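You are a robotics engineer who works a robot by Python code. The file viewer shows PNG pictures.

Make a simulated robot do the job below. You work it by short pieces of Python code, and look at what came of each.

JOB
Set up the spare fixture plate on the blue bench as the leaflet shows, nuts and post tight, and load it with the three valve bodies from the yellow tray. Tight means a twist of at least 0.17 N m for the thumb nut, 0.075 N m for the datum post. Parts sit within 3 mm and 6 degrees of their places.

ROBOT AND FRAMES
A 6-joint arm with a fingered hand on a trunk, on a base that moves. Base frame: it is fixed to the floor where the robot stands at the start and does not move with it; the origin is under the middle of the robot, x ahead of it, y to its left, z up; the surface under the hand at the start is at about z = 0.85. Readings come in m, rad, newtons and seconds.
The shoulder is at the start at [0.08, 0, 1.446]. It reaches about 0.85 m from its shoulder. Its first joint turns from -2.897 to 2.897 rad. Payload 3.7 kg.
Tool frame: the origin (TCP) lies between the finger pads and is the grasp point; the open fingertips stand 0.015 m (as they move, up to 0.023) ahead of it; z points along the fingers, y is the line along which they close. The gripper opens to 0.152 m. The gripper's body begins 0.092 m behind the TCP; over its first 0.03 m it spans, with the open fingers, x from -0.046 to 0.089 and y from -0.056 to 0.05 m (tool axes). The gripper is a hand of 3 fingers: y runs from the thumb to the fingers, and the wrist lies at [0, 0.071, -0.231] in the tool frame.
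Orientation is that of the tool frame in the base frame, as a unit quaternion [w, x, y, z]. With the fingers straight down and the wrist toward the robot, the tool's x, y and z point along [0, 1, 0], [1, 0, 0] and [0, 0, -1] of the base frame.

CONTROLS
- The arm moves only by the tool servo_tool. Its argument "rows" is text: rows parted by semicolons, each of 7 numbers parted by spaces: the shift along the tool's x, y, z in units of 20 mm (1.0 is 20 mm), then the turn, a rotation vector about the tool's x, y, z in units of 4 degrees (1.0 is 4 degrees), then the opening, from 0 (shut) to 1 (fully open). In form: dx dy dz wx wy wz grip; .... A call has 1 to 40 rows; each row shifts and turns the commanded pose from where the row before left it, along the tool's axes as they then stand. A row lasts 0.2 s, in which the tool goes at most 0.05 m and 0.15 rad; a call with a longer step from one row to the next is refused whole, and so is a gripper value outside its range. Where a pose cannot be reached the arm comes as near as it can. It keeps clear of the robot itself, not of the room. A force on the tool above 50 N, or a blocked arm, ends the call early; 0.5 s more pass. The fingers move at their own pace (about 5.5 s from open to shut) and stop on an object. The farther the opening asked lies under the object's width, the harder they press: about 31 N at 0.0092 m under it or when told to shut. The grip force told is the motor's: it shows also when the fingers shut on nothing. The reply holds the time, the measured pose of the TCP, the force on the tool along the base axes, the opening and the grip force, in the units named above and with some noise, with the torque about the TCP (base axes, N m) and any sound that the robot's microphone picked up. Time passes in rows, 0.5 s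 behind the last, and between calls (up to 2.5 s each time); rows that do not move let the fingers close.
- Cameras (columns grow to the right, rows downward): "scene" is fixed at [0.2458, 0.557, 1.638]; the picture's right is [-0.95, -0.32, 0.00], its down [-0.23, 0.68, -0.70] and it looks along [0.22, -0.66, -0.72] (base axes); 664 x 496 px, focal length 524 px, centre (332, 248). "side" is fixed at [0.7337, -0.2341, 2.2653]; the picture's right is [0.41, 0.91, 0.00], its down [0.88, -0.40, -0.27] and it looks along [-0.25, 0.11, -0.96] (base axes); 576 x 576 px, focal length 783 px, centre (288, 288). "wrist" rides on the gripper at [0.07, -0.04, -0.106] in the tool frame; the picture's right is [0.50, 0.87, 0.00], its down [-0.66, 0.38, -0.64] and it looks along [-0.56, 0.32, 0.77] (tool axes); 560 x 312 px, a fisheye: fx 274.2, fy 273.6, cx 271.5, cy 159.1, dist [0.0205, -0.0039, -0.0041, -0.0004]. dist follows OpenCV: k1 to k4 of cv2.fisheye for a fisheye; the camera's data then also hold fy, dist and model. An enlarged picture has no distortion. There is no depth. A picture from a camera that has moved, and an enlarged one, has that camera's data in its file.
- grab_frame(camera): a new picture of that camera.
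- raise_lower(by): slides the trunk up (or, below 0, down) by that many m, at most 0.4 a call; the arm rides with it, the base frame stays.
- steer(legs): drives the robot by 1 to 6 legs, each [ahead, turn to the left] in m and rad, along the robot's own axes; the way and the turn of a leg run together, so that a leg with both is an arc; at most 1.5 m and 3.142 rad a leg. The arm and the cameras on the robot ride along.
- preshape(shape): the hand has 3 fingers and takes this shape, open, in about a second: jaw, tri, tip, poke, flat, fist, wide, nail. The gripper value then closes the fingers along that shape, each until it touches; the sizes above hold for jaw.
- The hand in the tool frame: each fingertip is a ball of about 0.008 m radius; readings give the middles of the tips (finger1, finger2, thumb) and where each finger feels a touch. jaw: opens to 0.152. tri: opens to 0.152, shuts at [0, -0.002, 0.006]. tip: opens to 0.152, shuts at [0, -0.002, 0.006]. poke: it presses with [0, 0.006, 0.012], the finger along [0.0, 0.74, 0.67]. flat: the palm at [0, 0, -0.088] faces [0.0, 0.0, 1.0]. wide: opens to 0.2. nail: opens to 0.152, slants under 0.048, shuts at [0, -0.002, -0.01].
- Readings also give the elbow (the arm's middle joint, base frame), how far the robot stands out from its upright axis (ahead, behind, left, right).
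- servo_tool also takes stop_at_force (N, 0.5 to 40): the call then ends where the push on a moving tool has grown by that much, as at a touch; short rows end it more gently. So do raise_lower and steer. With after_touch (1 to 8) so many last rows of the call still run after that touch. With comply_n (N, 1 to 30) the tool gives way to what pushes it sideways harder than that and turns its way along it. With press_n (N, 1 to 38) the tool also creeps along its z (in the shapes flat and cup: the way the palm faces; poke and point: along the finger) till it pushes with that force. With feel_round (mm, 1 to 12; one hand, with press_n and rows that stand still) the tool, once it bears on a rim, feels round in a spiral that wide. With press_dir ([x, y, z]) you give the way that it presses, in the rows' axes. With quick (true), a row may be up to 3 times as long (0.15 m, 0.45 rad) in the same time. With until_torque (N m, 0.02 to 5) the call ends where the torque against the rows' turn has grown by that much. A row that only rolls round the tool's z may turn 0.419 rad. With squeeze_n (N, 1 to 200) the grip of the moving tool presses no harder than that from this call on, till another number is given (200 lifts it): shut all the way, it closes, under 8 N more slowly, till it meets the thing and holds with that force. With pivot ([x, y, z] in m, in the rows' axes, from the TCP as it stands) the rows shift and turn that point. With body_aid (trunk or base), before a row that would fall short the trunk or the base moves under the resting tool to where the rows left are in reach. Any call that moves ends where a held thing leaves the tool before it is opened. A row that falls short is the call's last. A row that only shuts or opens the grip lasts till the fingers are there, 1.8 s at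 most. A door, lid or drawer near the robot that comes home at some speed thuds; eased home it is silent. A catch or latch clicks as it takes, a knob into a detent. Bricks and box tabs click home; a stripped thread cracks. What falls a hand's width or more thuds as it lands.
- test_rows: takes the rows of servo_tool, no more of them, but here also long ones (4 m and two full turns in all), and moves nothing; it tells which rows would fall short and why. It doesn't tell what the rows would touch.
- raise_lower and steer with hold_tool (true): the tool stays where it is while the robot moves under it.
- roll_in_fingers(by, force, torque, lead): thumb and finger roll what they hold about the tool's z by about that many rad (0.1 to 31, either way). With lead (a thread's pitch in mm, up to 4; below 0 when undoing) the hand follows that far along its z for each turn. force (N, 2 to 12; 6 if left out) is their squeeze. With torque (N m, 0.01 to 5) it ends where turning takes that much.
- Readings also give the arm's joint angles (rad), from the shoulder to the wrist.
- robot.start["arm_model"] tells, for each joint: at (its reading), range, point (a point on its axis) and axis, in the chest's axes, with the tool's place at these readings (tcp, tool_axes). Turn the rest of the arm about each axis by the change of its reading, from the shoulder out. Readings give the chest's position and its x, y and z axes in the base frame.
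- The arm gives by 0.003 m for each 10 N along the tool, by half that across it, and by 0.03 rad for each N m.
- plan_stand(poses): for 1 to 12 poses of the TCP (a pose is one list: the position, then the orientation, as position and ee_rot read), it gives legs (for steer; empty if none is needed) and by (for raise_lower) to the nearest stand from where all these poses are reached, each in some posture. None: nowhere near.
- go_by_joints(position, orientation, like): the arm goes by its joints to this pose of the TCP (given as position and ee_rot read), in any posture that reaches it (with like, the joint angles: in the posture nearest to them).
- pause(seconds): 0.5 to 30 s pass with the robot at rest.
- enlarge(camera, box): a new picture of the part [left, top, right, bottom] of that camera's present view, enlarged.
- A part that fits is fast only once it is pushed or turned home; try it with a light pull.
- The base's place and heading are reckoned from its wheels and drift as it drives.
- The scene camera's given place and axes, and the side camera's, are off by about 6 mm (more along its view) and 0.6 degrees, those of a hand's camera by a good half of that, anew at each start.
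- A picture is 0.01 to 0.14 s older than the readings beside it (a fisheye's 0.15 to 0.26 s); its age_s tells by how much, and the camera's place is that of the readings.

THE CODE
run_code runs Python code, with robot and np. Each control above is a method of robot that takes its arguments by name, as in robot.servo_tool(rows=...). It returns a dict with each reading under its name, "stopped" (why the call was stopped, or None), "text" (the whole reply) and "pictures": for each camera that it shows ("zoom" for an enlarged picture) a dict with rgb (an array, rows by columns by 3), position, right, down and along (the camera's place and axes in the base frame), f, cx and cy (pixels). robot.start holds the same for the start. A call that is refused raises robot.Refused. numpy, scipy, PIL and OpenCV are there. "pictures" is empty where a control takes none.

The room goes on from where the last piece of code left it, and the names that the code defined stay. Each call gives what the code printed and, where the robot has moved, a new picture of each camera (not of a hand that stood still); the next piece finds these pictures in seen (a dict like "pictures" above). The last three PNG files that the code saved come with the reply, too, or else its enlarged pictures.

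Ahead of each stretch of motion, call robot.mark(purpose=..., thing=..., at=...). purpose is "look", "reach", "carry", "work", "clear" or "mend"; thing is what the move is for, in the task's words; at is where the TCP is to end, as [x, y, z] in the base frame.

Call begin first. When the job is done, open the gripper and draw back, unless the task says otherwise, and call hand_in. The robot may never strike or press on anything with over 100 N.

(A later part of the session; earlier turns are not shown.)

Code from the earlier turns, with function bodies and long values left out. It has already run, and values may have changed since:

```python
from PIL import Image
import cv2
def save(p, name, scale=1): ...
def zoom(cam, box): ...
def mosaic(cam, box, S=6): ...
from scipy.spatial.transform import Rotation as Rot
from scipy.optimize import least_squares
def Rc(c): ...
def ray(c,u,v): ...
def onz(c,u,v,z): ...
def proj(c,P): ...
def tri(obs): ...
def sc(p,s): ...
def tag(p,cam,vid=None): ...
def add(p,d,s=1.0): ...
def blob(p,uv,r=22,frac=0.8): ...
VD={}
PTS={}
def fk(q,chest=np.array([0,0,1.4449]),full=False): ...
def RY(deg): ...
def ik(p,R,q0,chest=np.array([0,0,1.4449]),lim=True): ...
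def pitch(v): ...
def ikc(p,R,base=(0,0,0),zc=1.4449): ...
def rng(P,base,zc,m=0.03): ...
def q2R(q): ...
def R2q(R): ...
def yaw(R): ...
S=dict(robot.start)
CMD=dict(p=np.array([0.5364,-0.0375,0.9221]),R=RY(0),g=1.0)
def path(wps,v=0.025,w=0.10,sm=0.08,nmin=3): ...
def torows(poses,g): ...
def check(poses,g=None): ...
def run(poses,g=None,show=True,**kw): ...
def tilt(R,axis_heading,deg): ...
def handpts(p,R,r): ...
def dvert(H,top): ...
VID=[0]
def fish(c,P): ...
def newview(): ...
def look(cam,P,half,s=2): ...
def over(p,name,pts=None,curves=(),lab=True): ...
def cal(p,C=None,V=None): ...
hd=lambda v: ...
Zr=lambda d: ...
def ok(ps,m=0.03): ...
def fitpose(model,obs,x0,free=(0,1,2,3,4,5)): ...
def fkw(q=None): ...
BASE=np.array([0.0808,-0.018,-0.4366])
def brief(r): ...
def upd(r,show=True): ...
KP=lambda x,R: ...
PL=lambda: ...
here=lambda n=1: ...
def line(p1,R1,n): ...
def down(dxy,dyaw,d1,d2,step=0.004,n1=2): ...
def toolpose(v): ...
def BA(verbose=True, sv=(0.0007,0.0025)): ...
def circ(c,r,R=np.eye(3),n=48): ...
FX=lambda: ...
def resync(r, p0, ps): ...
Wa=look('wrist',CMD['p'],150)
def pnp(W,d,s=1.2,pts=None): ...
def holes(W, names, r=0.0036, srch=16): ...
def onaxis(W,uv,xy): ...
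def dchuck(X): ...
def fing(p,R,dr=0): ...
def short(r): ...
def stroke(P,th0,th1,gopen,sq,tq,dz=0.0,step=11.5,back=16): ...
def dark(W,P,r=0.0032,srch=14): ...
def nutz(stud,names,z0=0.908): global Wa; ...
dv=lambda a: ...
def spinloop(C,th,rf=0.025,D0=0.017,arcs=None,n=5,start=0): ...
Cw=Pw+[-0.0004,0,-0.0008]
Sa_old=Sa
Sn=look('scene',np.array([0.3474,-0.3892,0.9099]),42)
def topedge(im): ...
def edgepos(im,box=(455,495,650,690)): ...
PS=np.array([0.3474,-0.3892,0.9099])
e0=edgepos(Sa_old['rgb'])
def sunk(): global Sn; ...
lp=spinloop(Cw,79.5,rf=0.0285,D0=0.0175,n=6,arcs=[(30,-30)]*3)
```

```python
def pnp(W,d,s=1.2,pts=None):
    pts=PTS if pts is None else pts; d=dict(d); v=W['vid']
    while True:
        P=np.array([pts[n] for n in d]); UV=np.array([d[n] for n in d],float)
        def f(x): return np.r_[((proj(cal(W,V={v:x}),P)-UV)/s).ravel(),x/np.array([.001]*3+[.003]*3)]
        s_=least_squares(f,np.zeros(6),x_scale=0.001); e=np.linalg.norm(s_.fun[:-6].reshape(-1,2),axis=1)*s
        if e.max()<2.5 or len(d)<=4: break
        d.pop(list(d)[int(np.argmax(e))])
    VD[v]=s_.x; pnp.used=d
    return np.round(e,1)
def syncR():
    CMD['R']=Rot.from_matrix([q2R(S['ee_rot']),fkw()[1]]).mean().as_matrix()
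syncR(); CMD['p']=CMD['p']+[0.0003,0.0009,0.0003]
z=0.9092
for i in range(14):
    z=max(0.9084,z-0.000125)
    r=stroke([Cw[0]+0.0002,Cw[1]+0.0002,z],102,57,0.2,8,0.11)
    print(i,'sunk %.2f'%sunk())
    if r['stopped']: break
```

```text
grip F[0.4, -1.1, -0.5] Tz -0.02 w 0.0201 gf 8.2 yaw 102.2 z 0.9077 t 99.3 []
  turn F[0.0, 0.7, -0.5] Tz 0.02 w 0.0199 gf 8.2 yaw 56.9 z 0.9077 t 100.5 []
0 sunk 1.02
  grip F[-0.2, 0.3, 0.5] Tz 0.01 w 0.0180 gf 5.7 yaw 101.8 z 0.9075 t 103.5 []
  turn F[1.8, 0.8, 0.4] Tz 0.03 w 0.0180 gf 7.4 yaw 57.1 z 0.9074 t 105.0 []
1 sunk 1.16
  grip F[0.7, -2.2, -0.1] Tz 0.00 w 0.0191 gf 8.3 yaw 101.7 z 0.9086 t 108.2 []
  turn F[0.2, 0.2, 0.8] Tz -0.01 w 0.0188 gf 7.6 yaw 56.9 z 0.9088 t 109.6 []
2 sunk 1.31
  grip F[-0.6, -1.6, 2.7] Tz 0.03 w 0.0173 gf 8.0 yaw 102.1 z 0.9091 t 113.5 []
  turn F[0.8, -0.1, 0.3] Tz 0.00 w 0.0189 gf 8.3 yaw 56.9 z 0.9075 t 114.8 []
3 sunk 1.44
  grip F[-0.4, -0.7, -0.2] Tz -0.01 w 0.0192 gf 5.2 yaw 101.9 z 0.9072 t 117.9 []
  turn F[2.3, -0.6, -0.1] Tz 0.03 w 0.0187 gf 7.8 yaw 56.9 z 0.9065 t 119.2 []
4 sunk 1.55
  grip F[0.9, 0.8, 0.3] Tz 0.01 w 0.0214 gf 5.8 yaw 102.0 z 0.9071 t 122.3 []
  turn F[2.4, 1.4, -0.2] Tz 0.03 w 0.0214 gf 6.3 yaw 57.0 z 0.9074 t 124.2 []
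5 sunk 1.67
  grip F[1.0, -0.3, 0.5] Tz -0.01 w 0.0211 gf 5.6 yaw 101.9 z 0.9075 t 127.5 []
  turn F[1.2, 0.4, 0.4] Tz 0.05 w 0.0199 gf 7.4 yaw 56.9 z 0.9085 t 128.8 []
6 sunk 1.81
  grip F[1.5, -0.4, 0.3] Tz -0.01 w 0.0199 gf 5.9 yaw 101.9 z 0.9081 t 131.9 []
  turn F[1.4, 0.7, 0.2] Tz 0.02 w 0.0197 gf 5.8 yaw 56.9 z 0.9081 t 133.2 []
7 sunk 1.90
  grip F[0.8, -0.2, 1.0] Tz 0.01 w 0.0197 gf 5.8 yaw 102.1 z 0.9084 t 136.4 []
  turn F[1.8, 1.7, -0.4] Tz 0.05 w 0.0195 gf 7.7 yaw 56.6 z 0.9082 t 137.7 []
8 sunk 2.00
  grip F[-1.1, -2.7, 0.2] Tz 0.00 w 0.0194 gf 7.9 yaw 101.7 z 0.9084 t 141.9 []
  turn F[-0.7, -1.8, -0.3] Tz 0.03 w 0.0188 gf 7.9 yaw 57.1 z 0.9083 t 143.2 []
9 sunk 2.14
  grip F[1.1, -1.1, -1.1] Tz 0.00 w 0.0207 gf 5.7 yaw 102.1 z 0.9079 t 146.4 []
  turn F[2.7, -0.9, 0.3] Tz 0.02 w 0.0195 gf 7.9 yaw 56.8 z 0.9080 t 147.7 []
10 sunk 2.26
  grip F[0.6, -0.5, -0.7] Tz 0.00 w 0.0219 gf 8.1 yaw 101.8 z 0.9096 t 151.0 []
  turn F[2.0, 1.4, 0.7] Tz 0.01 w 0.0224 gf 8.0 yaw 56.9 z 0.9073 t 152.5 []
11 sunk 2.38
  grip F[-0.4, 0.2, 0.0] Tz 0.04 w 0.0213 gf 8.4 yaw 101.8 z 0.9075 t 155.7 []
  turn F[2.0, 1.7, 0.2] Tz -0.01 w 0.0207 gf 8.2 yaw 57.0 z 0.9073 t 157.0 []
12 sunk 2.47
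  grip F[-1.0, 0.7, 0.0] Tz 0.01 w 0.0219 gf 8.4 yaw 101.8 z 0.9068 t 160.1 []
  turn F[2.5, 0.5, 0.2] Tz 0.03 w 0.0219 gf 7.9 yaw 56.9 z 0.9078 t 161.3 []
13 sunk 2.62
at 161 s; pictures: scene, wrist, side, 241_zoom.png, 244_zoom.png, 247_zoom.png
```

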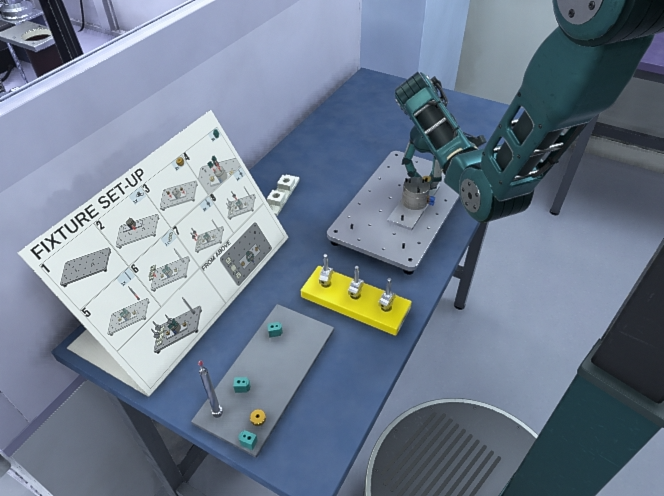

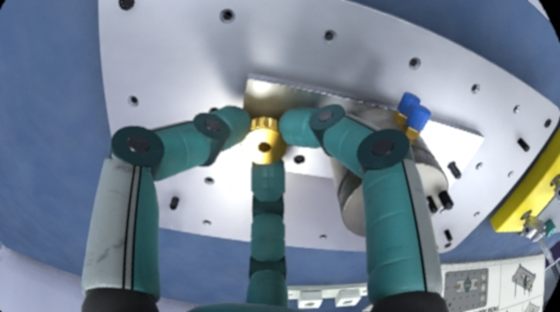

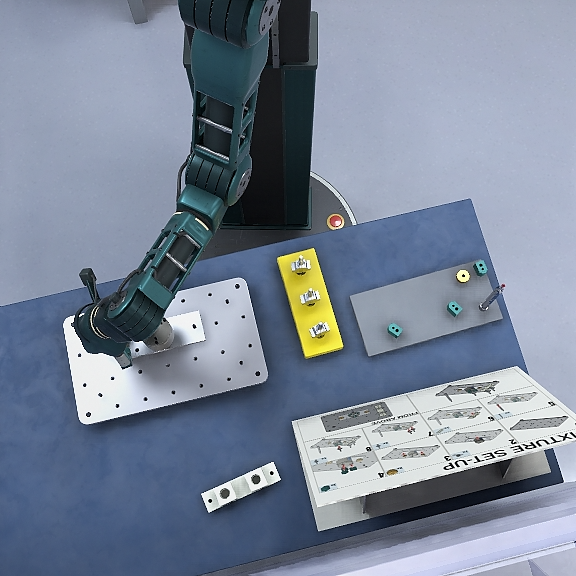

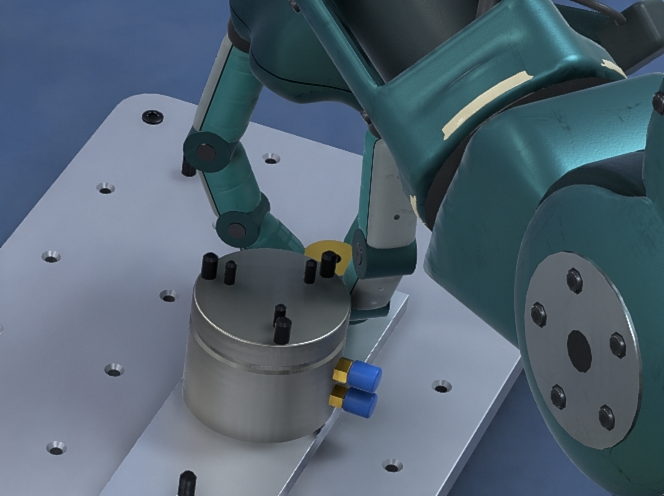

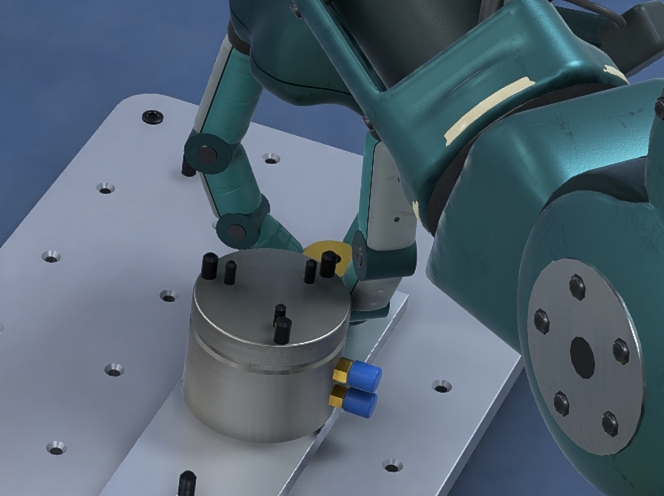

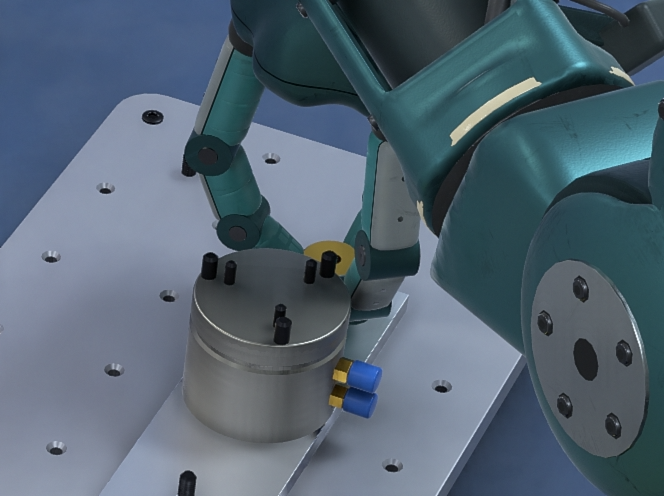

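```python
HR=['h05','h04','h03','h16','h25','h35','h33','h24']
def resee(names):
    global Wa
    newview(); Wa=look('wrist',CMD['p'],150); e=pnp(Wa,holes(Wa,names)); p,R=toolpose(VID[0])
    print('  seen tool',p,R[:2,2],'%.1f'%yaw(R),'vs cmd',np.round((p-CMD['p'])*1000,1),'res',e.max(),len(e)); return p,R
FC=np.array([-0.0005,0.0004,0])
p,R=resee(HR); print(S['ee_rot'],S['position'])
CMD['p']=p.copy()
for i in range(8):
    r=stroke(np.r_[PTS['stR'][:2],0.9078]-RY(80)@FC,102,57,0.2,10,0.11,step=7.5)
    print(i,'sunk %.2f'%sunk())
    p,R=resee(HR); CMD['p']=(CMD['p']+p)/2
    if r['stopped'] or r['torque'][2]>0.09: break
over(Wa,'a.png',FX(),lab=False)
```

```text
seen tool [ 0.3485 -0.387   0.9066] [-0.0014 -0.0143] 58.7 vs cmd [ 0.8  1.6 -1.8] res 5.9 4
[0.003, 0.285, 0.959, -0.002] [0.3473, -0.3866, 0.9078]
  grip F[-0.4, 0.9, -0.3] Tz -0.05 w 0.0207 gf 7.3 yaw 101.9 z 0.9081 t 164.2 []
  turn F[0.2, 3.6, -0.5] Tz 0.05 w 0.0206 gf 9.9 yaw 56.8 z 0.9084 t 166.0 []
0 sunk 2.73
  seen tool [ 0.3454 -0.3894  0.9077] [ 0.0044 -0.004 ] 57.0 vs cmd [-1.6 -0.2 -0.1] res 1.0 8
  grip F[1.8, -0.6, 1.2] Tz 0.01 w 0.0186 gf 6.8 yaw 101.8 z 0.9088 t 169.3 []
  turn F[0.0, 0.3, 0.2] Tz 0.01 w 0.0182 gf 7.5 yaw 56.9 z 0.9078 t 171.1 []
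1 sunk 2.82
  seen tool [ 0.3455 -0.3901  0.9076] [ 0.0021 -0.0058] 56.8 vs cmd [-1.4 -0.9 -0.2] res 0.9 8
  grip F[1.3, 1.0, -0.5] Tz 0.02 w 0.0183 gf 7.3 yaw 101.9 z 0.9082 t 174.6 []
  turn F[0.3, 3.2, -0.1] Tz 0.02 w 0.0184 gf 10.0 yaw 56.8 z 0.9080 t 176.3 []
2 sunk 2.93
  seen tool [ 0.3458 -0.3898  0.9079] [ 0.0053 -0.0068] 57.4 vs cmd [-1.2 -0.6  0.1] res 1.5 8
  grip F[-0.3, 0.8, 0.5] Tz 0.02 w 0.0215 gf 6.7 yaw 101.9 z 0.9087 t 179.5 []
  turn F[-0.5, 3.6, -0.1] Tz 0.02 w 0.0208 gf 10.0 yaw 56.9 z 0.9085 t 181.1 []
3 sunk 3.06
  seen tool [ 0.3474 -0.3879  0.9072] [ 0.0001 -0.0133] 57.8 vs cmd [ 0.4  1.3 -0.6] res 3.7 4
  grip F[0.2, 1.1, -0.3] Tz 0.03 w 0.0194 gf 7.0 yaw 102.1 z 0.9104 t 184.0 []
  turn F[-0.1, 1.4, -0.4] Tz 0.03 w 0.0198 gf 7.6 yaw 57.0 z 0.9089 t 185.6 []
4 sunk 3.15
  seen tool [ 0.3467 -0.388   0.9087] [ 0.0007 -0.0105] 57.7 vs cmd [-0.3  1.3  0.9] res 3.9 4
  grip F[-0.9, 0.2, 0.2] Tz 0.01 w 0.0190 gf 8.0 yaw 101.8 z 0.9080 t 189.2 []
  turn F[-2.0, 2.6, 0.3] Tz 0.04 w 0.0184 gf 9.9 yaw 56.9 z 0.9092 t 190.9 []
5 sunk 3.26
  seen tool [ 0.3464 -0.39    0.9069] [-0.0013 -0.0087] 57.8 vs cmd [-0.6 -0.8 -0.9] res 3.6 4
  grip F[0.2, 0.6, 0.3] Tz 0.00 w 0.0184 gf 7.2 yaw 101.9 z 0.9100 t 194.0 []
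  turn F[-2.9, 1.7, 0.1] Tz 0.01 w 0.0192 gf 9.8 yaw 56.6 z 0.9093 t 195.7 []
6 sunk 3.36
  seen tool [ 0.3461 -0.3901  0.9089] [ 0.0009 -0.0076] 57.6 vs cmd [-0.9 -0.9  1.1] res 2.0 8
  grip F[0.1, -0.4, -0.2] Tz 0.02 w 0.0206 gf 6.6 yaw 101.9 z 0.9089 t 198.8 []
  turn F[-0.4, 0.3, 0.4] Tz 0.00 w 0.0200 gf 7.1 yaw 56.8 z 0.9099 t 200.4 []
7 sunk 3.49
  seen tool [ 0.3477 -0.3902  0.9072] [ 0.0034 -0.0138] 58.2 vs cmd [ 0.8 -0.9 -0.6] res 3.2 4
at 200 s; pictures: scene, wrist, side, a.png
```

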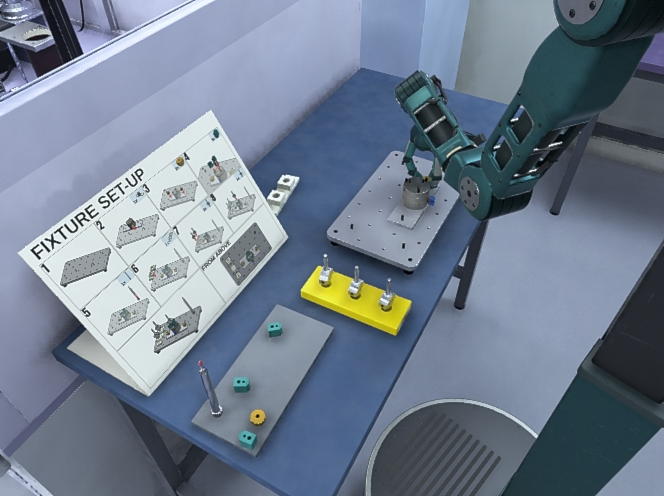

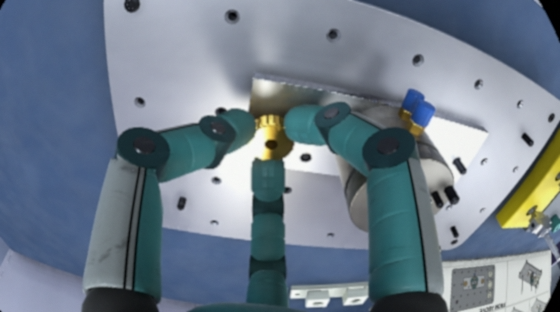

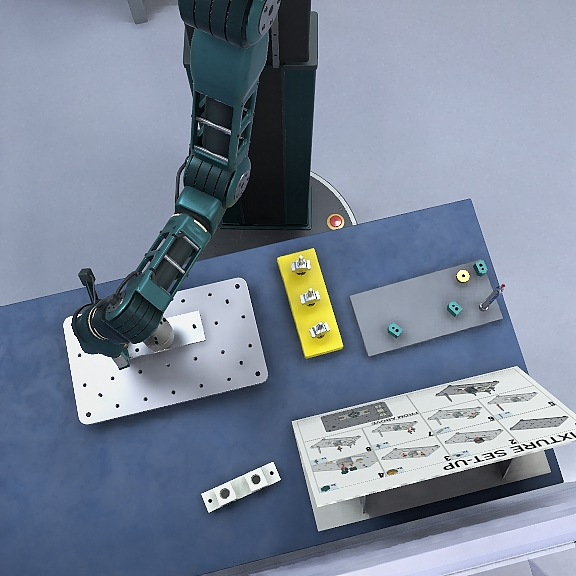

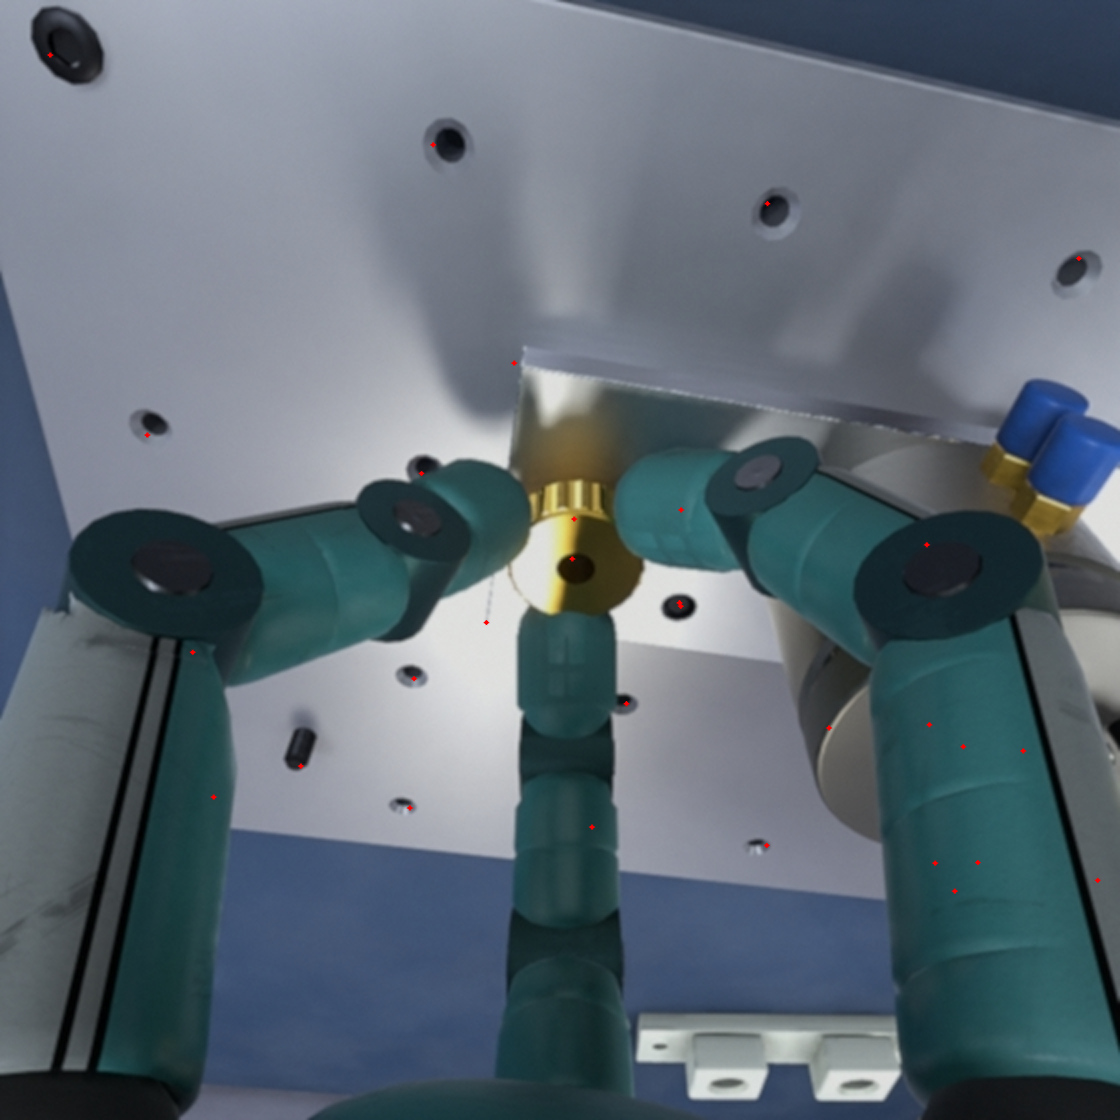

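```python
from scipy.ndimage import map_coordinates as mc
import itertools
def holes(W,names,r=0.0036,srch=16,stp=0.5,dep=0.0009):
    c=cal(W); g=cv2.GaussianBlur(cv2.cvtColor(W['rgb'],cv2.COLOR_RGB2GRAY).astype(np.float32),(0,0),1.0)
    gx=cv2.Sobel(g,cv2.CV_32F,1,0); gy=cv2.Sobel(g,cv2.CV_32F,0,1); out={}
    for n in names:
        E=proj(c,circ(PTS[n],r,n=41))[:-1]; t=np.roll(E,-1,0)-np.roll(E,1,0); N_=np.c_[t[:,1],-t[:,0]]; N_/=np.linalg.norm(N_,axis=1)[:,None]
        E2=proj(c,circ(PTS[n]-[0,0,dep],0.0022,n=41))[:-1]
        o=np.arange(-srch,srch+.1,stp); dx,dy=np.meshgrid(o,o); sc_=0
        for EE in (E,E2):
            X=EE[:,0,None,None]+dx-.5; Y=EE[:,1,None,None]+dy-.5
            sc_=sc_+np.sqrt(np.abs(mc(gx,[Y,X],order=1)*N_[:,0,None,None]+mc(gy,[Y,X],order=1)*N_[:,1,None,None])).sum(0)
        i=np.unravel_index(np.argmax(sc_),sc_.shape); out[n]=proj(c,PTS[n])[0]+[dx[i],dy[i]]
    return out
def pnp1(W,d,s=1.0):
    v=W['vid']; P=np.array([PTS[n] for n in d]); UV=np.array([d[n] for n in d],float); W_={k:x for k,x in W.items() if k!='rgb'}
    return least_squares(lambda x:np.r_[((proj(cal(W_,V={v:x}),P)-UV)/s).ravel(),x/np.array([.001]*3+[.003]*3)],np.zeros(6),x_scale=0.001,max_nfev=5)
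def autopnp(W):
    v=W['vid']; VD.pop(v,None); c=cal(W); names=[]; H_,W_=W['rgb'].shape[:2]
    for n in PTS:
        if n[0]!='h' or (PTS[n]-c['position'])@c['along']<0.03: continue
        E=np.int32(proj(c,circ(PTS[n],0.0065,n=13)))
        if E.min()<2 or E[:,0].max()>W_-3 or E[:,1].max()>H_-3: continue
        px=W['rgb'][E[:,1],E[:,0]].astype(float)
        if np.mean((px[:,0]>85)&(px[:,2]>=px[:,1]-1)&(px[:,1]-px[:,0]<18))>0.74: names.append(n)
    d=holes(W,names,srch=26,stp=1.0); P=np.array([PTS[n] for n in names]); UV=np.array([d[n] for n in names]); best=None
    rs=np.random.RandomState(0)
    for it in range(25):
        sub=rs.choice(len(names),min(4,len(names)),replace=False); s=pnp1(W,{names[i]:UV[i] for i in sub})
        e=np.linalg.norm(proj(cal(W,V={v:s.x}),P)-UV,axis=1); sco=np.minimum(e,4).sum()+0.05*s.cost
        if best is None or sco<best[0]: best=(sco,s.x,e)
    inl=[n for n,e in zip(names,best[2]) if e<4]; VD[v]=pnp1(W,{n:d[n] for n in inl}).x
    return pnp(W,holes(W,inl,srch=4,stp=0.25))
def resee():
    global Wa
    newview(); Wa=look('wrist',CMD['p'],150); e=autopnp(Wa); p,R=toolpose(VID[0])
    print('  seen tool',p,R[:2,2],'%.1f'%yaw(R),'vs cmd',np.round((p-CMD['p'])*1000,1),'res',e.max(),len(e)); return p,R
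p,R=resee(); print(onaxis(Wa,dark(Wa,np.r_[PTS['stR'][:2],0.905]),PTS['stR'][:2]))
over(Wa,'a.png',FX(),lab=False)
assert np.linalg.norm(p-CMD['p'])<0.004
CMD['p']=p.copy()
for i in range(10):
    r=stroke(np.r_[PTS['stR'][:2]+[-0.0004,-0.0002],0.9074]-RY(80)@FC,102,57,0.2,10,0.11,step=7.5)
    print(i,'sunk %.2f'%sunk())
    if r['stopped'] or r['torque'][2]>0.09: break
```

```text
Traceback (most recent call last):
  File "code50", line 33, in autopnp
    inl=[n for n,e in zip(names,best[2]) if e<4]; VD[v]=pnp1(W,{n:d[n] for n in inl}).x
                                                        ~~~~^^^^^^^^^^^^^^^^^^^^^^^^^
  File "code50", line 18, in pnp1
    return least_squares(lambda x:np.r_[((proj(cal(W_,V={v:x}),P)-UV)/s).ravel(),x/np.array([.001]*3+[.003]*3)],np.zeros(6),x_scale=0.001,max_nfev=5)
  File "code50", line 18, in <lambda>
    return least_squares(lambda x:np.r_[((proj(cal(W_,V={v:x}),P)-UV)/s).ravel(),x/np.array([.001]*3+[.003]*3)],np.zeros(6),x_scale=0.001,max_nfev=5)
                                          ~~~~^^^^^^^^^^^^^^^^^^^
  File "code5", line 13, in proj
    q = (np.atleast_2d(P)-c['position'])@Rc(c).T
         ~~~~~~~~~~~~~~~~^~~~~~~~~~~~~~
ValueError: operands could not be broadcast together with shapes (1,0) (3,)
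at 200 s; pictures: 293_zoom.png
```

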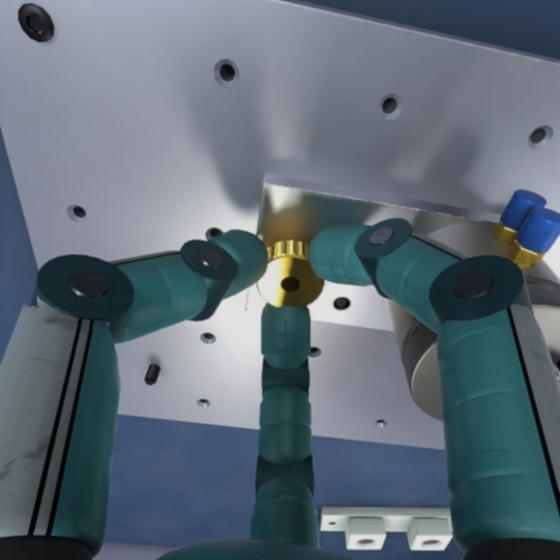

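```python
Da=look('side',[0.39,-0.33,0.885],110); over(Da,'a.png',FX(),lab=False)
VD.pop(Wa['vid'],None); over(Wa,'b.png',FX(),lab=False)
d=holes(Wa,HR,srch=26,stp=1); print(d); s=pnp1(Wa,d); print(s.x,s.fun)
```

```text
{'h05': array([450.2105, 146.8864]), 'h04': array([779.8393, 213.5509]), 'h03': array([1080.2693,  271.1096]), 'h16': array([156.1337, 427.0028]), 'h25': array([416.9167, 675.4724]), 'h35': array([407.816 , 805.4529]), 'h33': array([761.7049, 846.1772]), 'h24': array([628.8932, 703.5296])}
[-0.0019 -0.0003 -0.0008 -0.0006  0.0068 -0.0126] [-11.939    6.2475 -11.2511  -6.8396  -2.9161 -14.4745   2.6348  15.1506   7.2418   4.6677  13.3583   3.1608  14.248   -4.123    6.0635  -0.9077  -1.9071
  -0.304   -0.8214  -0.1999   2.269   -4.2116]
at 200 s; pictures: a.png, b.png
```

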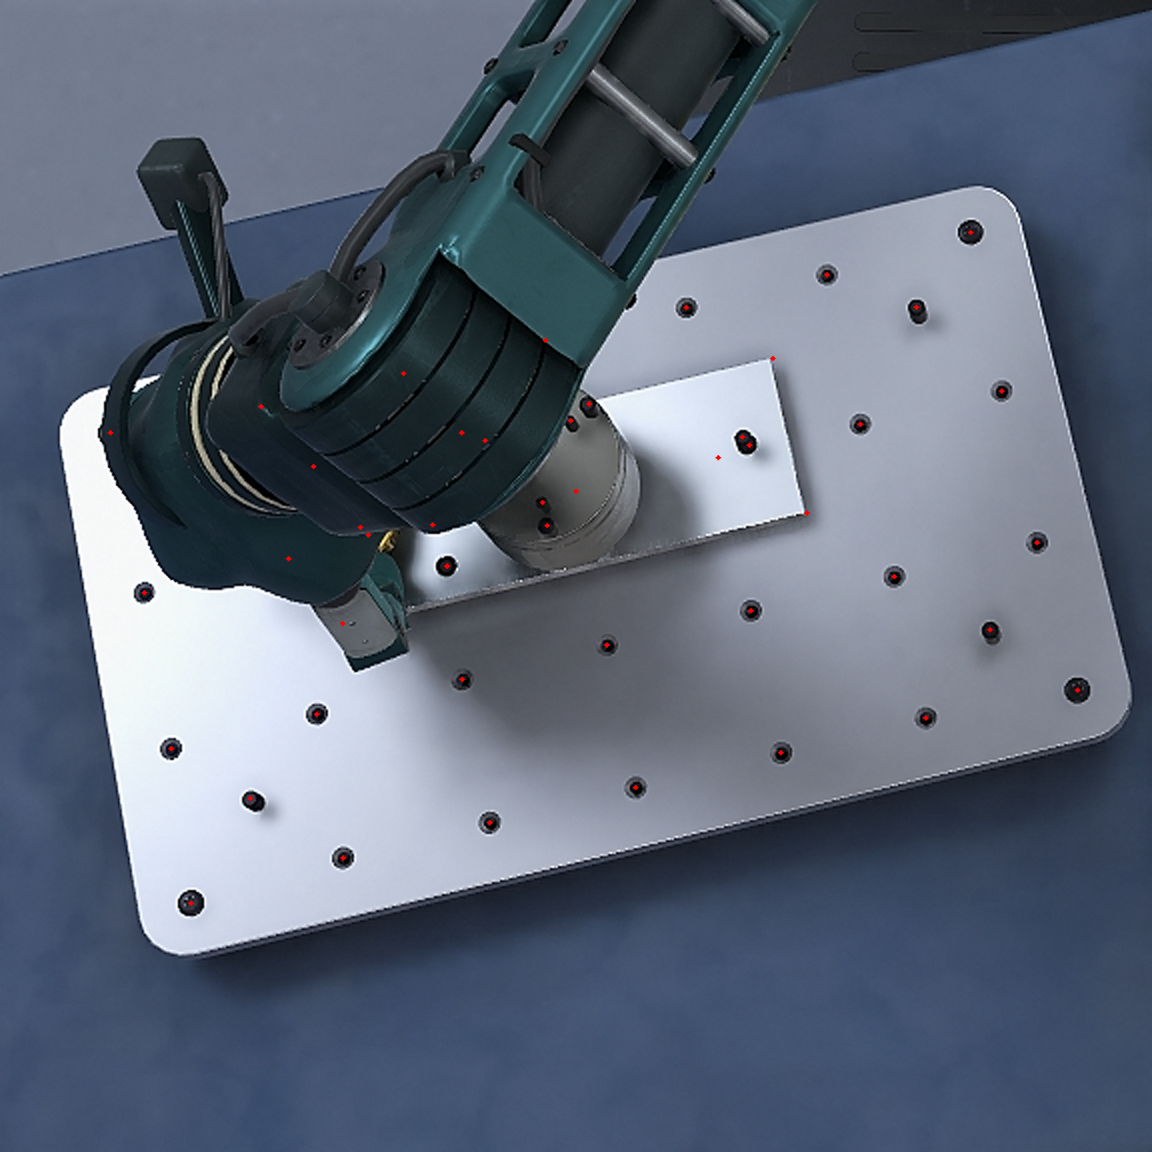

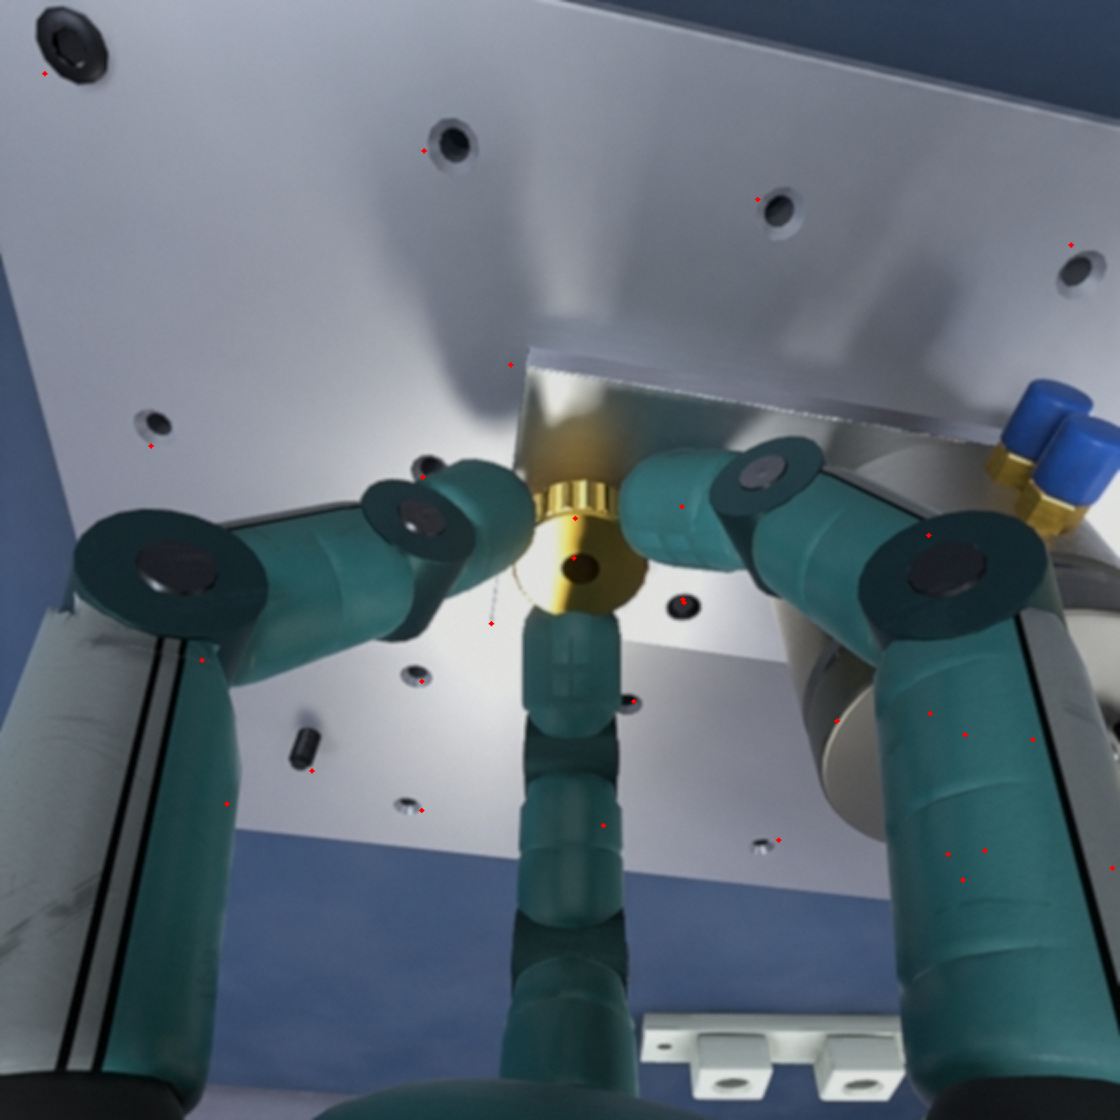

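```python
def pnp1(W,d,s=1.0):
    v=W['vid']; P=np.array([PTS[n] for n in d]); UV=np.array([d[n] for n in d],float); W_={k:x for k,x in W.items() if k!='rgb'}
    return least_squares(lambda x:np.r_[((proj(cal(W_,V={v:x}),P)-UV)/s).ravel(),x/np.array([.002]*3+[.015]*3)],np.zeros(6),method='lm')
def pnp(W,d):
    d=dict(d)
    while True:
        s_=pnp1(W,d); e=np.linalg.norm(s_.fun[:-6].reshape(-1,2),axis=1)
        if e.max()<2.5 or len(d)<=4: break
        d.pop(list(d)[int(np.argmax(e))])
    VD[W['vid']]=s_.x; pnp.used=d
    return np.round(e,1)
print(pnp(Wa,d)); p,R=toolpose(Wa['vid']); print(p,yaw(R),R[:,2],CMD['p'],onaxis(Wa,(580,568),PTS['stR'][:2]))
assert np.linalg.norm(p-CMD['p'])<0.004
CMD['p']=p.copy()
for i in range(10):
    r=stroke(np.r_[PTS['stR'][:2]+[-0.0005,-0.0003],0.9074]-RY(80)@FC,102,57,0.2,10,0.11,step=7.5)
    print(i,'sunk %.2f'%sunk())
    if r['stopped'] or r['torque'][2]>0.09: break
save(Sn,'a.png',0.6)
```

```text
[0.8 1.9 1.3 1.3 0.5 0.9 0.6 1.7]
[ 0.3469 -0.3906  0.9085] 59.47134995151132 [ 0.0009 -0.0111 -0.9999] [ 0.3474 -0.3897  0.9075] [ 0.3475 -0.3888  0.9056]
  grip F[-0.1, 0.7, 0.2] Tz 0.04 w 0.0193 gf 6.9 yaw 101.8 z 0.9081 t 203.4 []
  turn F[0.3, 0.5, 0.5] Tz 0.00 w 0.0198 gf 6.8 yaw 56.8 z 0.9082 t 205.0 []
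0 sunk 3.54
  grip F[-0.8, -0.1, -0.2] Tz 0.01 w 0.0201 gf 6.9 yaw 101.9 z 0.9082 t 207.9 []
  turn F[0.6, 0.7, 0.3] Tz 0.03 w 0.0195 gf 7.5 yaw 56.9 z 0.9083 t 209.5 []
1 sunk 3.61
  grip F[0.8, -0.1, -0.3] Tz 0.03 w 0.0206 gf 6.9 yaw 101.8 z 0.9083 t 212.7 []
  turn F[-0.4, 0.6, 0.7] Tz 0.04 w 0.0206 gf 9.6 yaw 56.9 z 0.9073 t 214.3 []
2 sunk 3.68
  grip F[0.7, -0.9, -0.5] Tz 0.01 w 0.0211 gf 7.3 yaw 102.0 z 0.9078 t 217.3 []
  turn F[0.0, 0.8, 0.0] Tz 0.10 w 0.0211 gf 10.5 yaw 56.9 z 0.9075 t 218.9 []
3 sunk 3.77
at 219 s; pictures: scene, wrist, side, a.png
```

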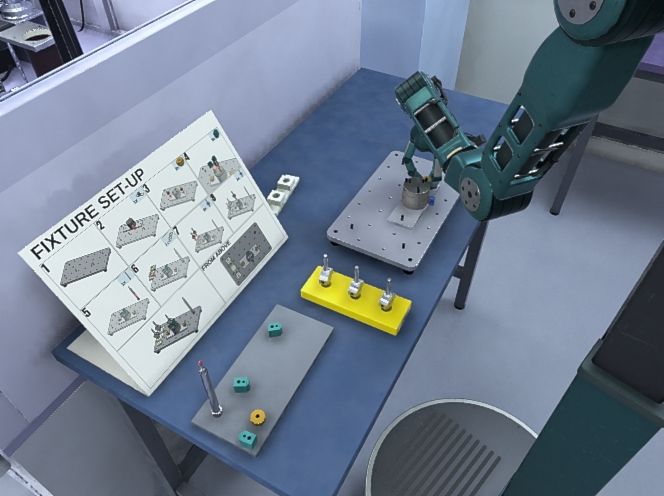

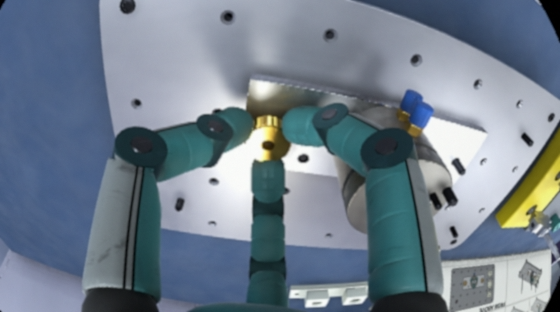

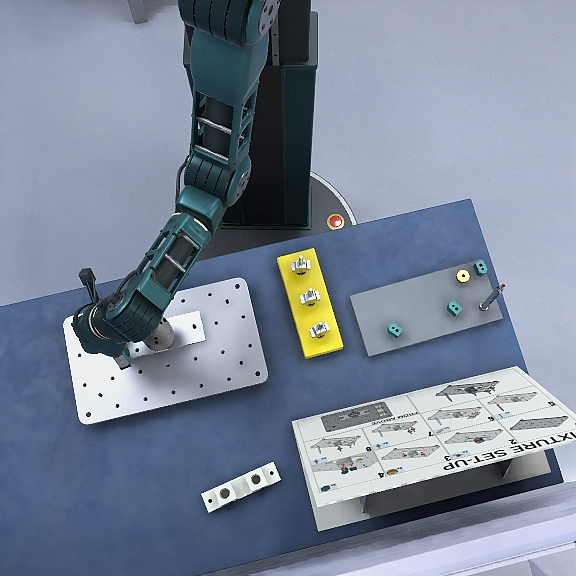

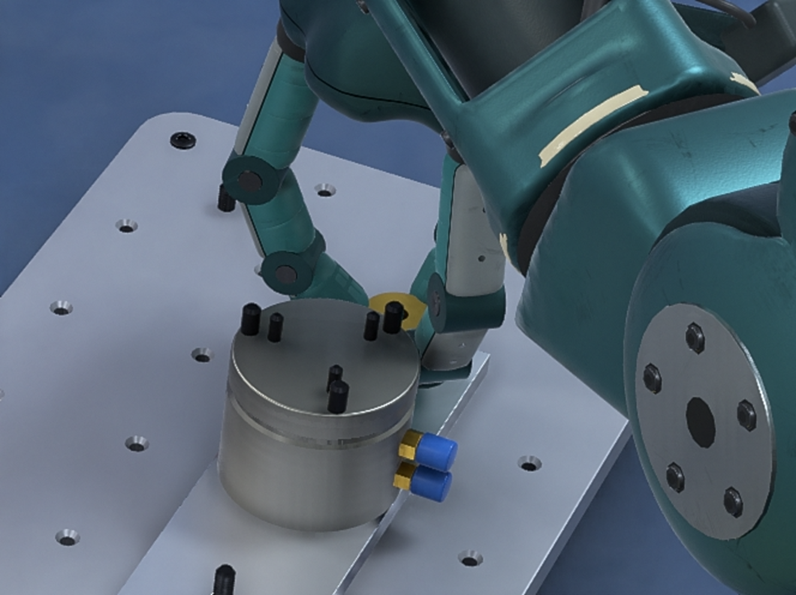

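```python
r=stroke(CMD['p'],100,58,0.2,22,0.22,step=2.0)
print(r['fingertips'],r.get('touch'))
tz=[r['torque'][2]]+[upd(robot.pause(seconds=0.5),False)['torque'][2] for i in range(2)]; print(tz,'sunk',sunk())
save(Sn,'a.png',0.6)
```

```text
grip F[0.3, 0.5, 0.3] Tz -0.01 w 0.0214 gf 16.6 yaw 100.1 z 0.9080 t 222.2 []
  turn F[1.1, 1.1, 1.0] Tz 0.18 w 0.0213 gf 21.8 yaw 65.0 z 0.9072 t 228.9 ['stopped in row 20: the torque grew by the amount asked; the commanded pose is now the measured one']
[[0.0133, 0.0078, 0.0037], [-0.015, 0.0094, 0.0045], [-0.0011, -0.0173, 0.0044]] [[0.0089, 0.005, 0.0036], [-0.0116, 0.0057, 0.0052], [-0.0009, -0.0122, 0.0058]]
[0.18, 0.15, 0.15] sunk 3.1542905483204215
at 230 s; pictures: scene, wrist, side, a.png
```

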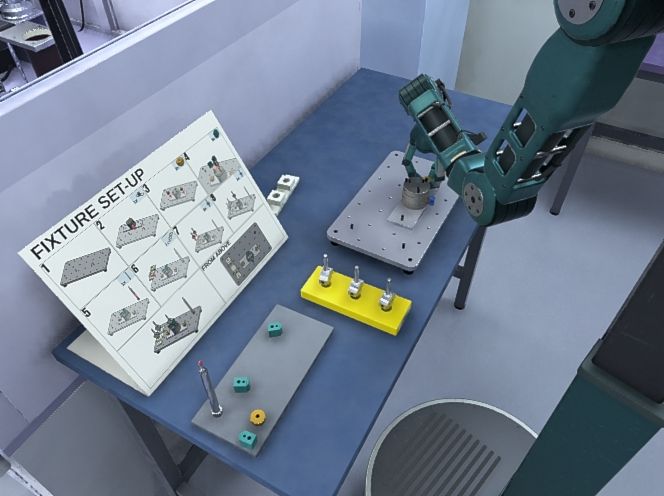

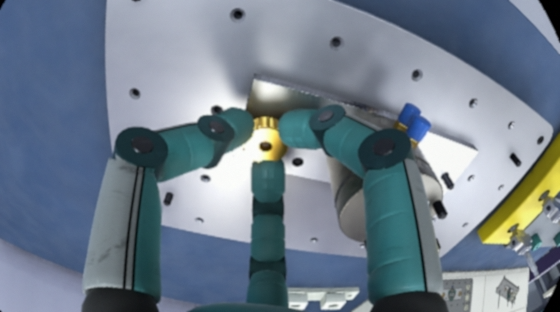

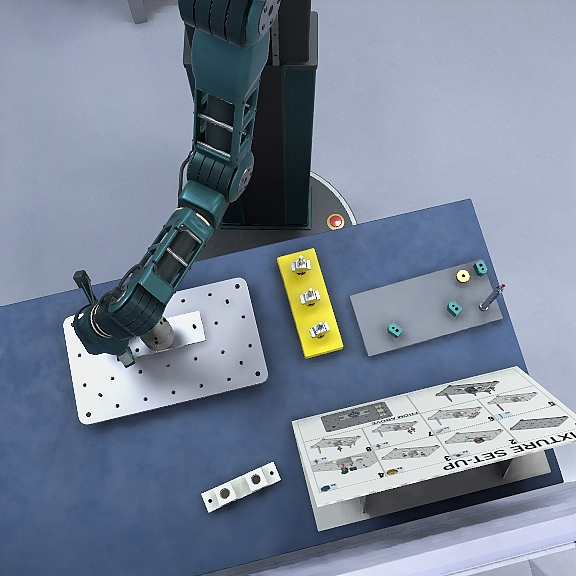

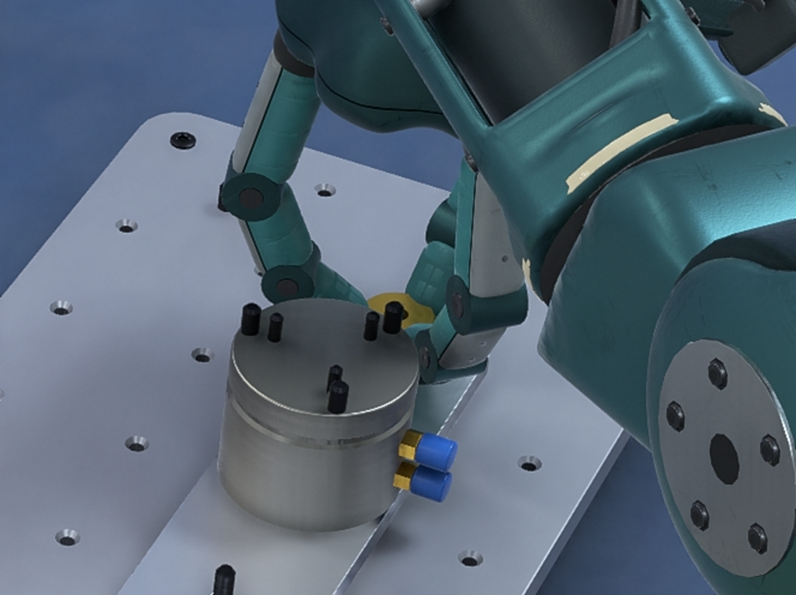

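```python
r=run(ok(line(CMD['p'],57,4)),show=False); print(short(r))
tz=[r['torque'][2]]+[upd(robot.pause(seconds=0.5),False)['torque'][2] for i in range(2)]; print(tz)
```

```text
F[-0.4, 1.3, -0.1] Tz 0.31 w 0.0217 gf 22.2 yaw 57.2 z 0.9071 t 231.2 []
[0.31, 0.25, 0.31]
at 232 s; pictures: scene, wrist, side
```

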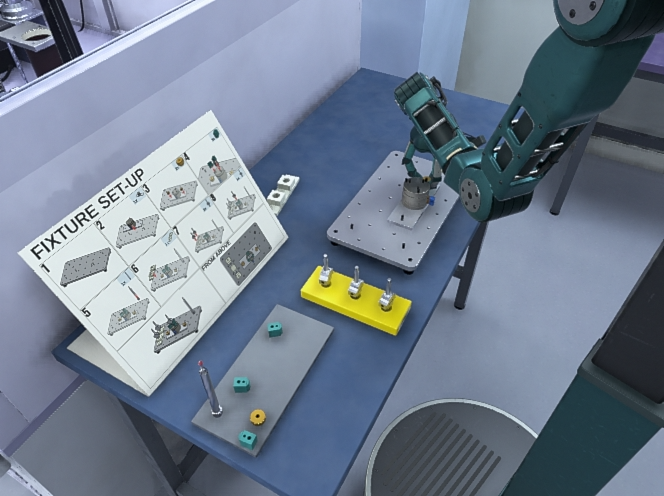

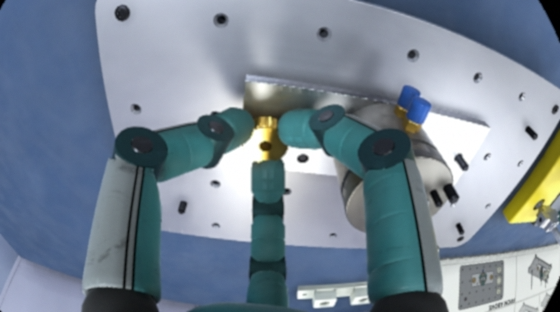

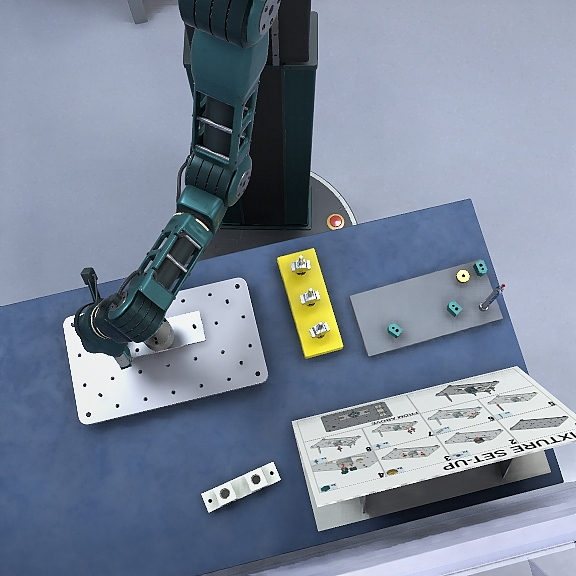

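```python
p,R=resee()
def lobes(P,base,zc,m=0.02):
    okk=[t for t in range(-70,300,1) if ikc(P,RY(t),base,zc)[1]>m]
    if not okk: return []
    return [(a,b) for a,b in zip([okk[0]]+[okk[i+1] for i in range(len(okk)-1) if okk[i+1]-okk[i]>1],[okk[i] for i in range(len(okk)-1) if okk[i+1]-okk[i]>1]+[okk[-1]])]
def leg(b,d,a):
    if abs(a)<1e-6: x,y=d,0
    else: x,y=d/a*np.sin(a),d/a*(1-np.cos(a))
    c,s=np.cos(b[2]),np.sin(b[2]); return np.array([b[0]+c*x-s*y,b[1]+s*x+c*y,b[2]+a])
for d,a in [(-0.10,0),(-0.12,0),(-0.14,0),(-0.16,0),(-0.18,0),(-0.1,0.44),(-0.13,0.44)]:
    b=leg(BASE,d,a)
    print(d,a,[(zc,[round(ikc(np.r_[PTS['stL'][:2],z],RY(t),b,zc)[1],2) for z,t in [(0.908,-3),(0.908,42),(0.99,42),(0.99,60)]]) for zc in (1.445,1.478)])
```

```text
seen tool [ 0.3465 -0.3879  0.9072] [ 0.0008 -0.011 ] 57.3 vs cmd [-0.   1.6 -0.2] res 0.7 6
-0.1 0 [(1.445, [np.float64(-0.19), np.float64(0.12), np.float64(-0.1), np.float64(0.07)]), (1.478, [np.float64(-0.06), np.float64(0.22), np.float64(-0.02), np.float64(0.15)])]
-0.12 0 [(1.445, [np.float64(-0.14), np.float64(0.15), np.float64(-0.07), np.float64(0.09)]), (1.478, [np.float64(0.01), np.float64(0.25), np.float64(0.01), np.float64(0.17)])]
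-0.14 0 [(1.445, [np.float64(-0.07), np.float64(0.18), np.float64(-0.04), np.float64(0.12)]), (1.478, [np.float64(0.13), np.float64(0.29), np.float64(0.04), np.float64(0.2)])]
-0.16 0 [(1.445, [np.float64(0.05), np.float64(0.23), np.float64(-0.01), np.float64(0.15)]), (1.478, [np.float64(-0.3), np.float64(0.35), np.float64(0.08), np.float64(0.23)])]
-0.18 0 [(1.445, [np.float64(-0.3), np.float64(0.29), np.float64(0.03), np.float64(0.18)]), (1.478, [np.float64(-0.47), np.float64(0.45), np.float64(0.13), np.float64(0.27)])]
-0.1 0.44 [(1.445, [np.float64(-0.17), np.float64(0.14), np.float64(-0.07), np.float64(0.09)]), (1.478, [np.float64(-0.03), np.float64(0.25), np.float64(0.01), np.float64(0.18)])]
-0.13 0.44 [(1.445, [np.float64(-0.08), np.float64(0.18), np.float64(-0.04), np.float64(0.12)]), (1.478, [np.float64(0.09), np.float64(0.29), np.float64(0.04), np.float64(0.2)])]
at 232 s; pictures: 319_zoom.png
```

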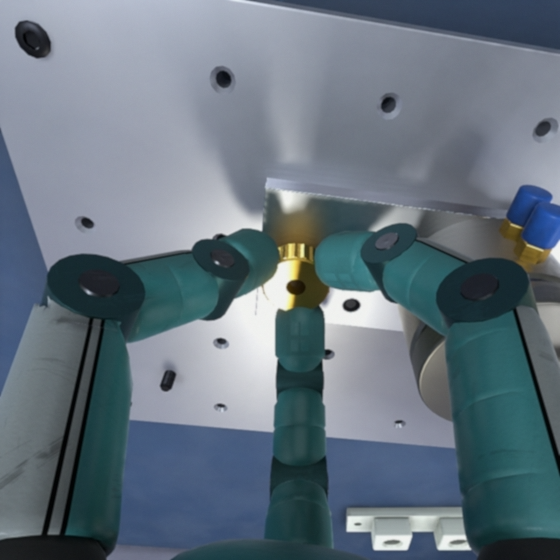

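```python
for d in (-0.125,-0.135,-0.145):
    b=leg(BASE,d,0); print(d,[(t,None if q is None else np.round(q[[3,5]],2)) for t in (-3,0,10,25,42) for q in [ikc(np.r_[PTS['stL'][:2],0.9085],RY(t),b,1.478)[0]]])
robot.mark(purpose='clear',thing='thumb nut',at=[0.347,-0.389,0.99])
r=run(here(1),0.25,show=False)
r=upd(robot.raise_lower(by=0.032),False); CMD['p']=(np.array(r['position'])+fkw()[0])/2; syncR(); brief(r)
N=PTS['n2']; post=PTS['ball']; print(N,post,hd(post-N),np.linalg.norm((post-N)[:2]),hd(PTS['j3b']-N),np.linalg.norm((PTS['j3b']-N)[:2]),hd(PTS['j2b']-N))
```

```text
-0.125 [(-3, array([ 0.74, -1.98])), (0, array([ 0.76, -1.97])), (10, array([ 0.83, -1.94])), (25, array([ 0.95, -1.86])), (42, array([ 1.08, -1.75]))]
-0.135 [(-3, array([ 0.61, -1.92])), (0, array([ 0.64, -1.92])), (10, array([ 0.73, -1.9 ])), (25, array([ 0.87, -1.84])), (42, array([ 1.01, -1.73]))]
-0.145 [(-3, array([ 0.42, -1.83])), (0, array([ 0.47, -1.84])), (10, array([ 0.61, -1.84])), (25, array([ 0.77, -1.8 ])), (42, array([ 0.94, -1.7 ]))]
{'t': 234.5, 'position': [0.3463, -0.3876, 0.9394], 'wrist_force': [-0.8, 0.0, 0.2], 'torque': [0.0, -0.02, -0.03], 'grip_width': 0.0389, 'grip_force': 0.1, 'fingertips': [[0.0223, 0.0151, 0.0061], [-0.0239, 0.0143, 0.0064], [0.0002, -0.027, 0.0062]]}
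>> yaw 56.75 z [-0.0004 -0.0082] | cmd [ 0.347  -0.3881  0.9391] 56.77 | err mm [-0.7  0.5  0.3] fk [ 0.7 -0.5 -0.3] chest z 1.4776
[0.4812 0.2315 0.8754] [0.5477 0.2404 1.0061] 7.622821574106633 0.06709363234696437 96.2722424049298 0.03773466214900589 -39.11628596706043
at 234 s; pictures: scene, wrist, side
```

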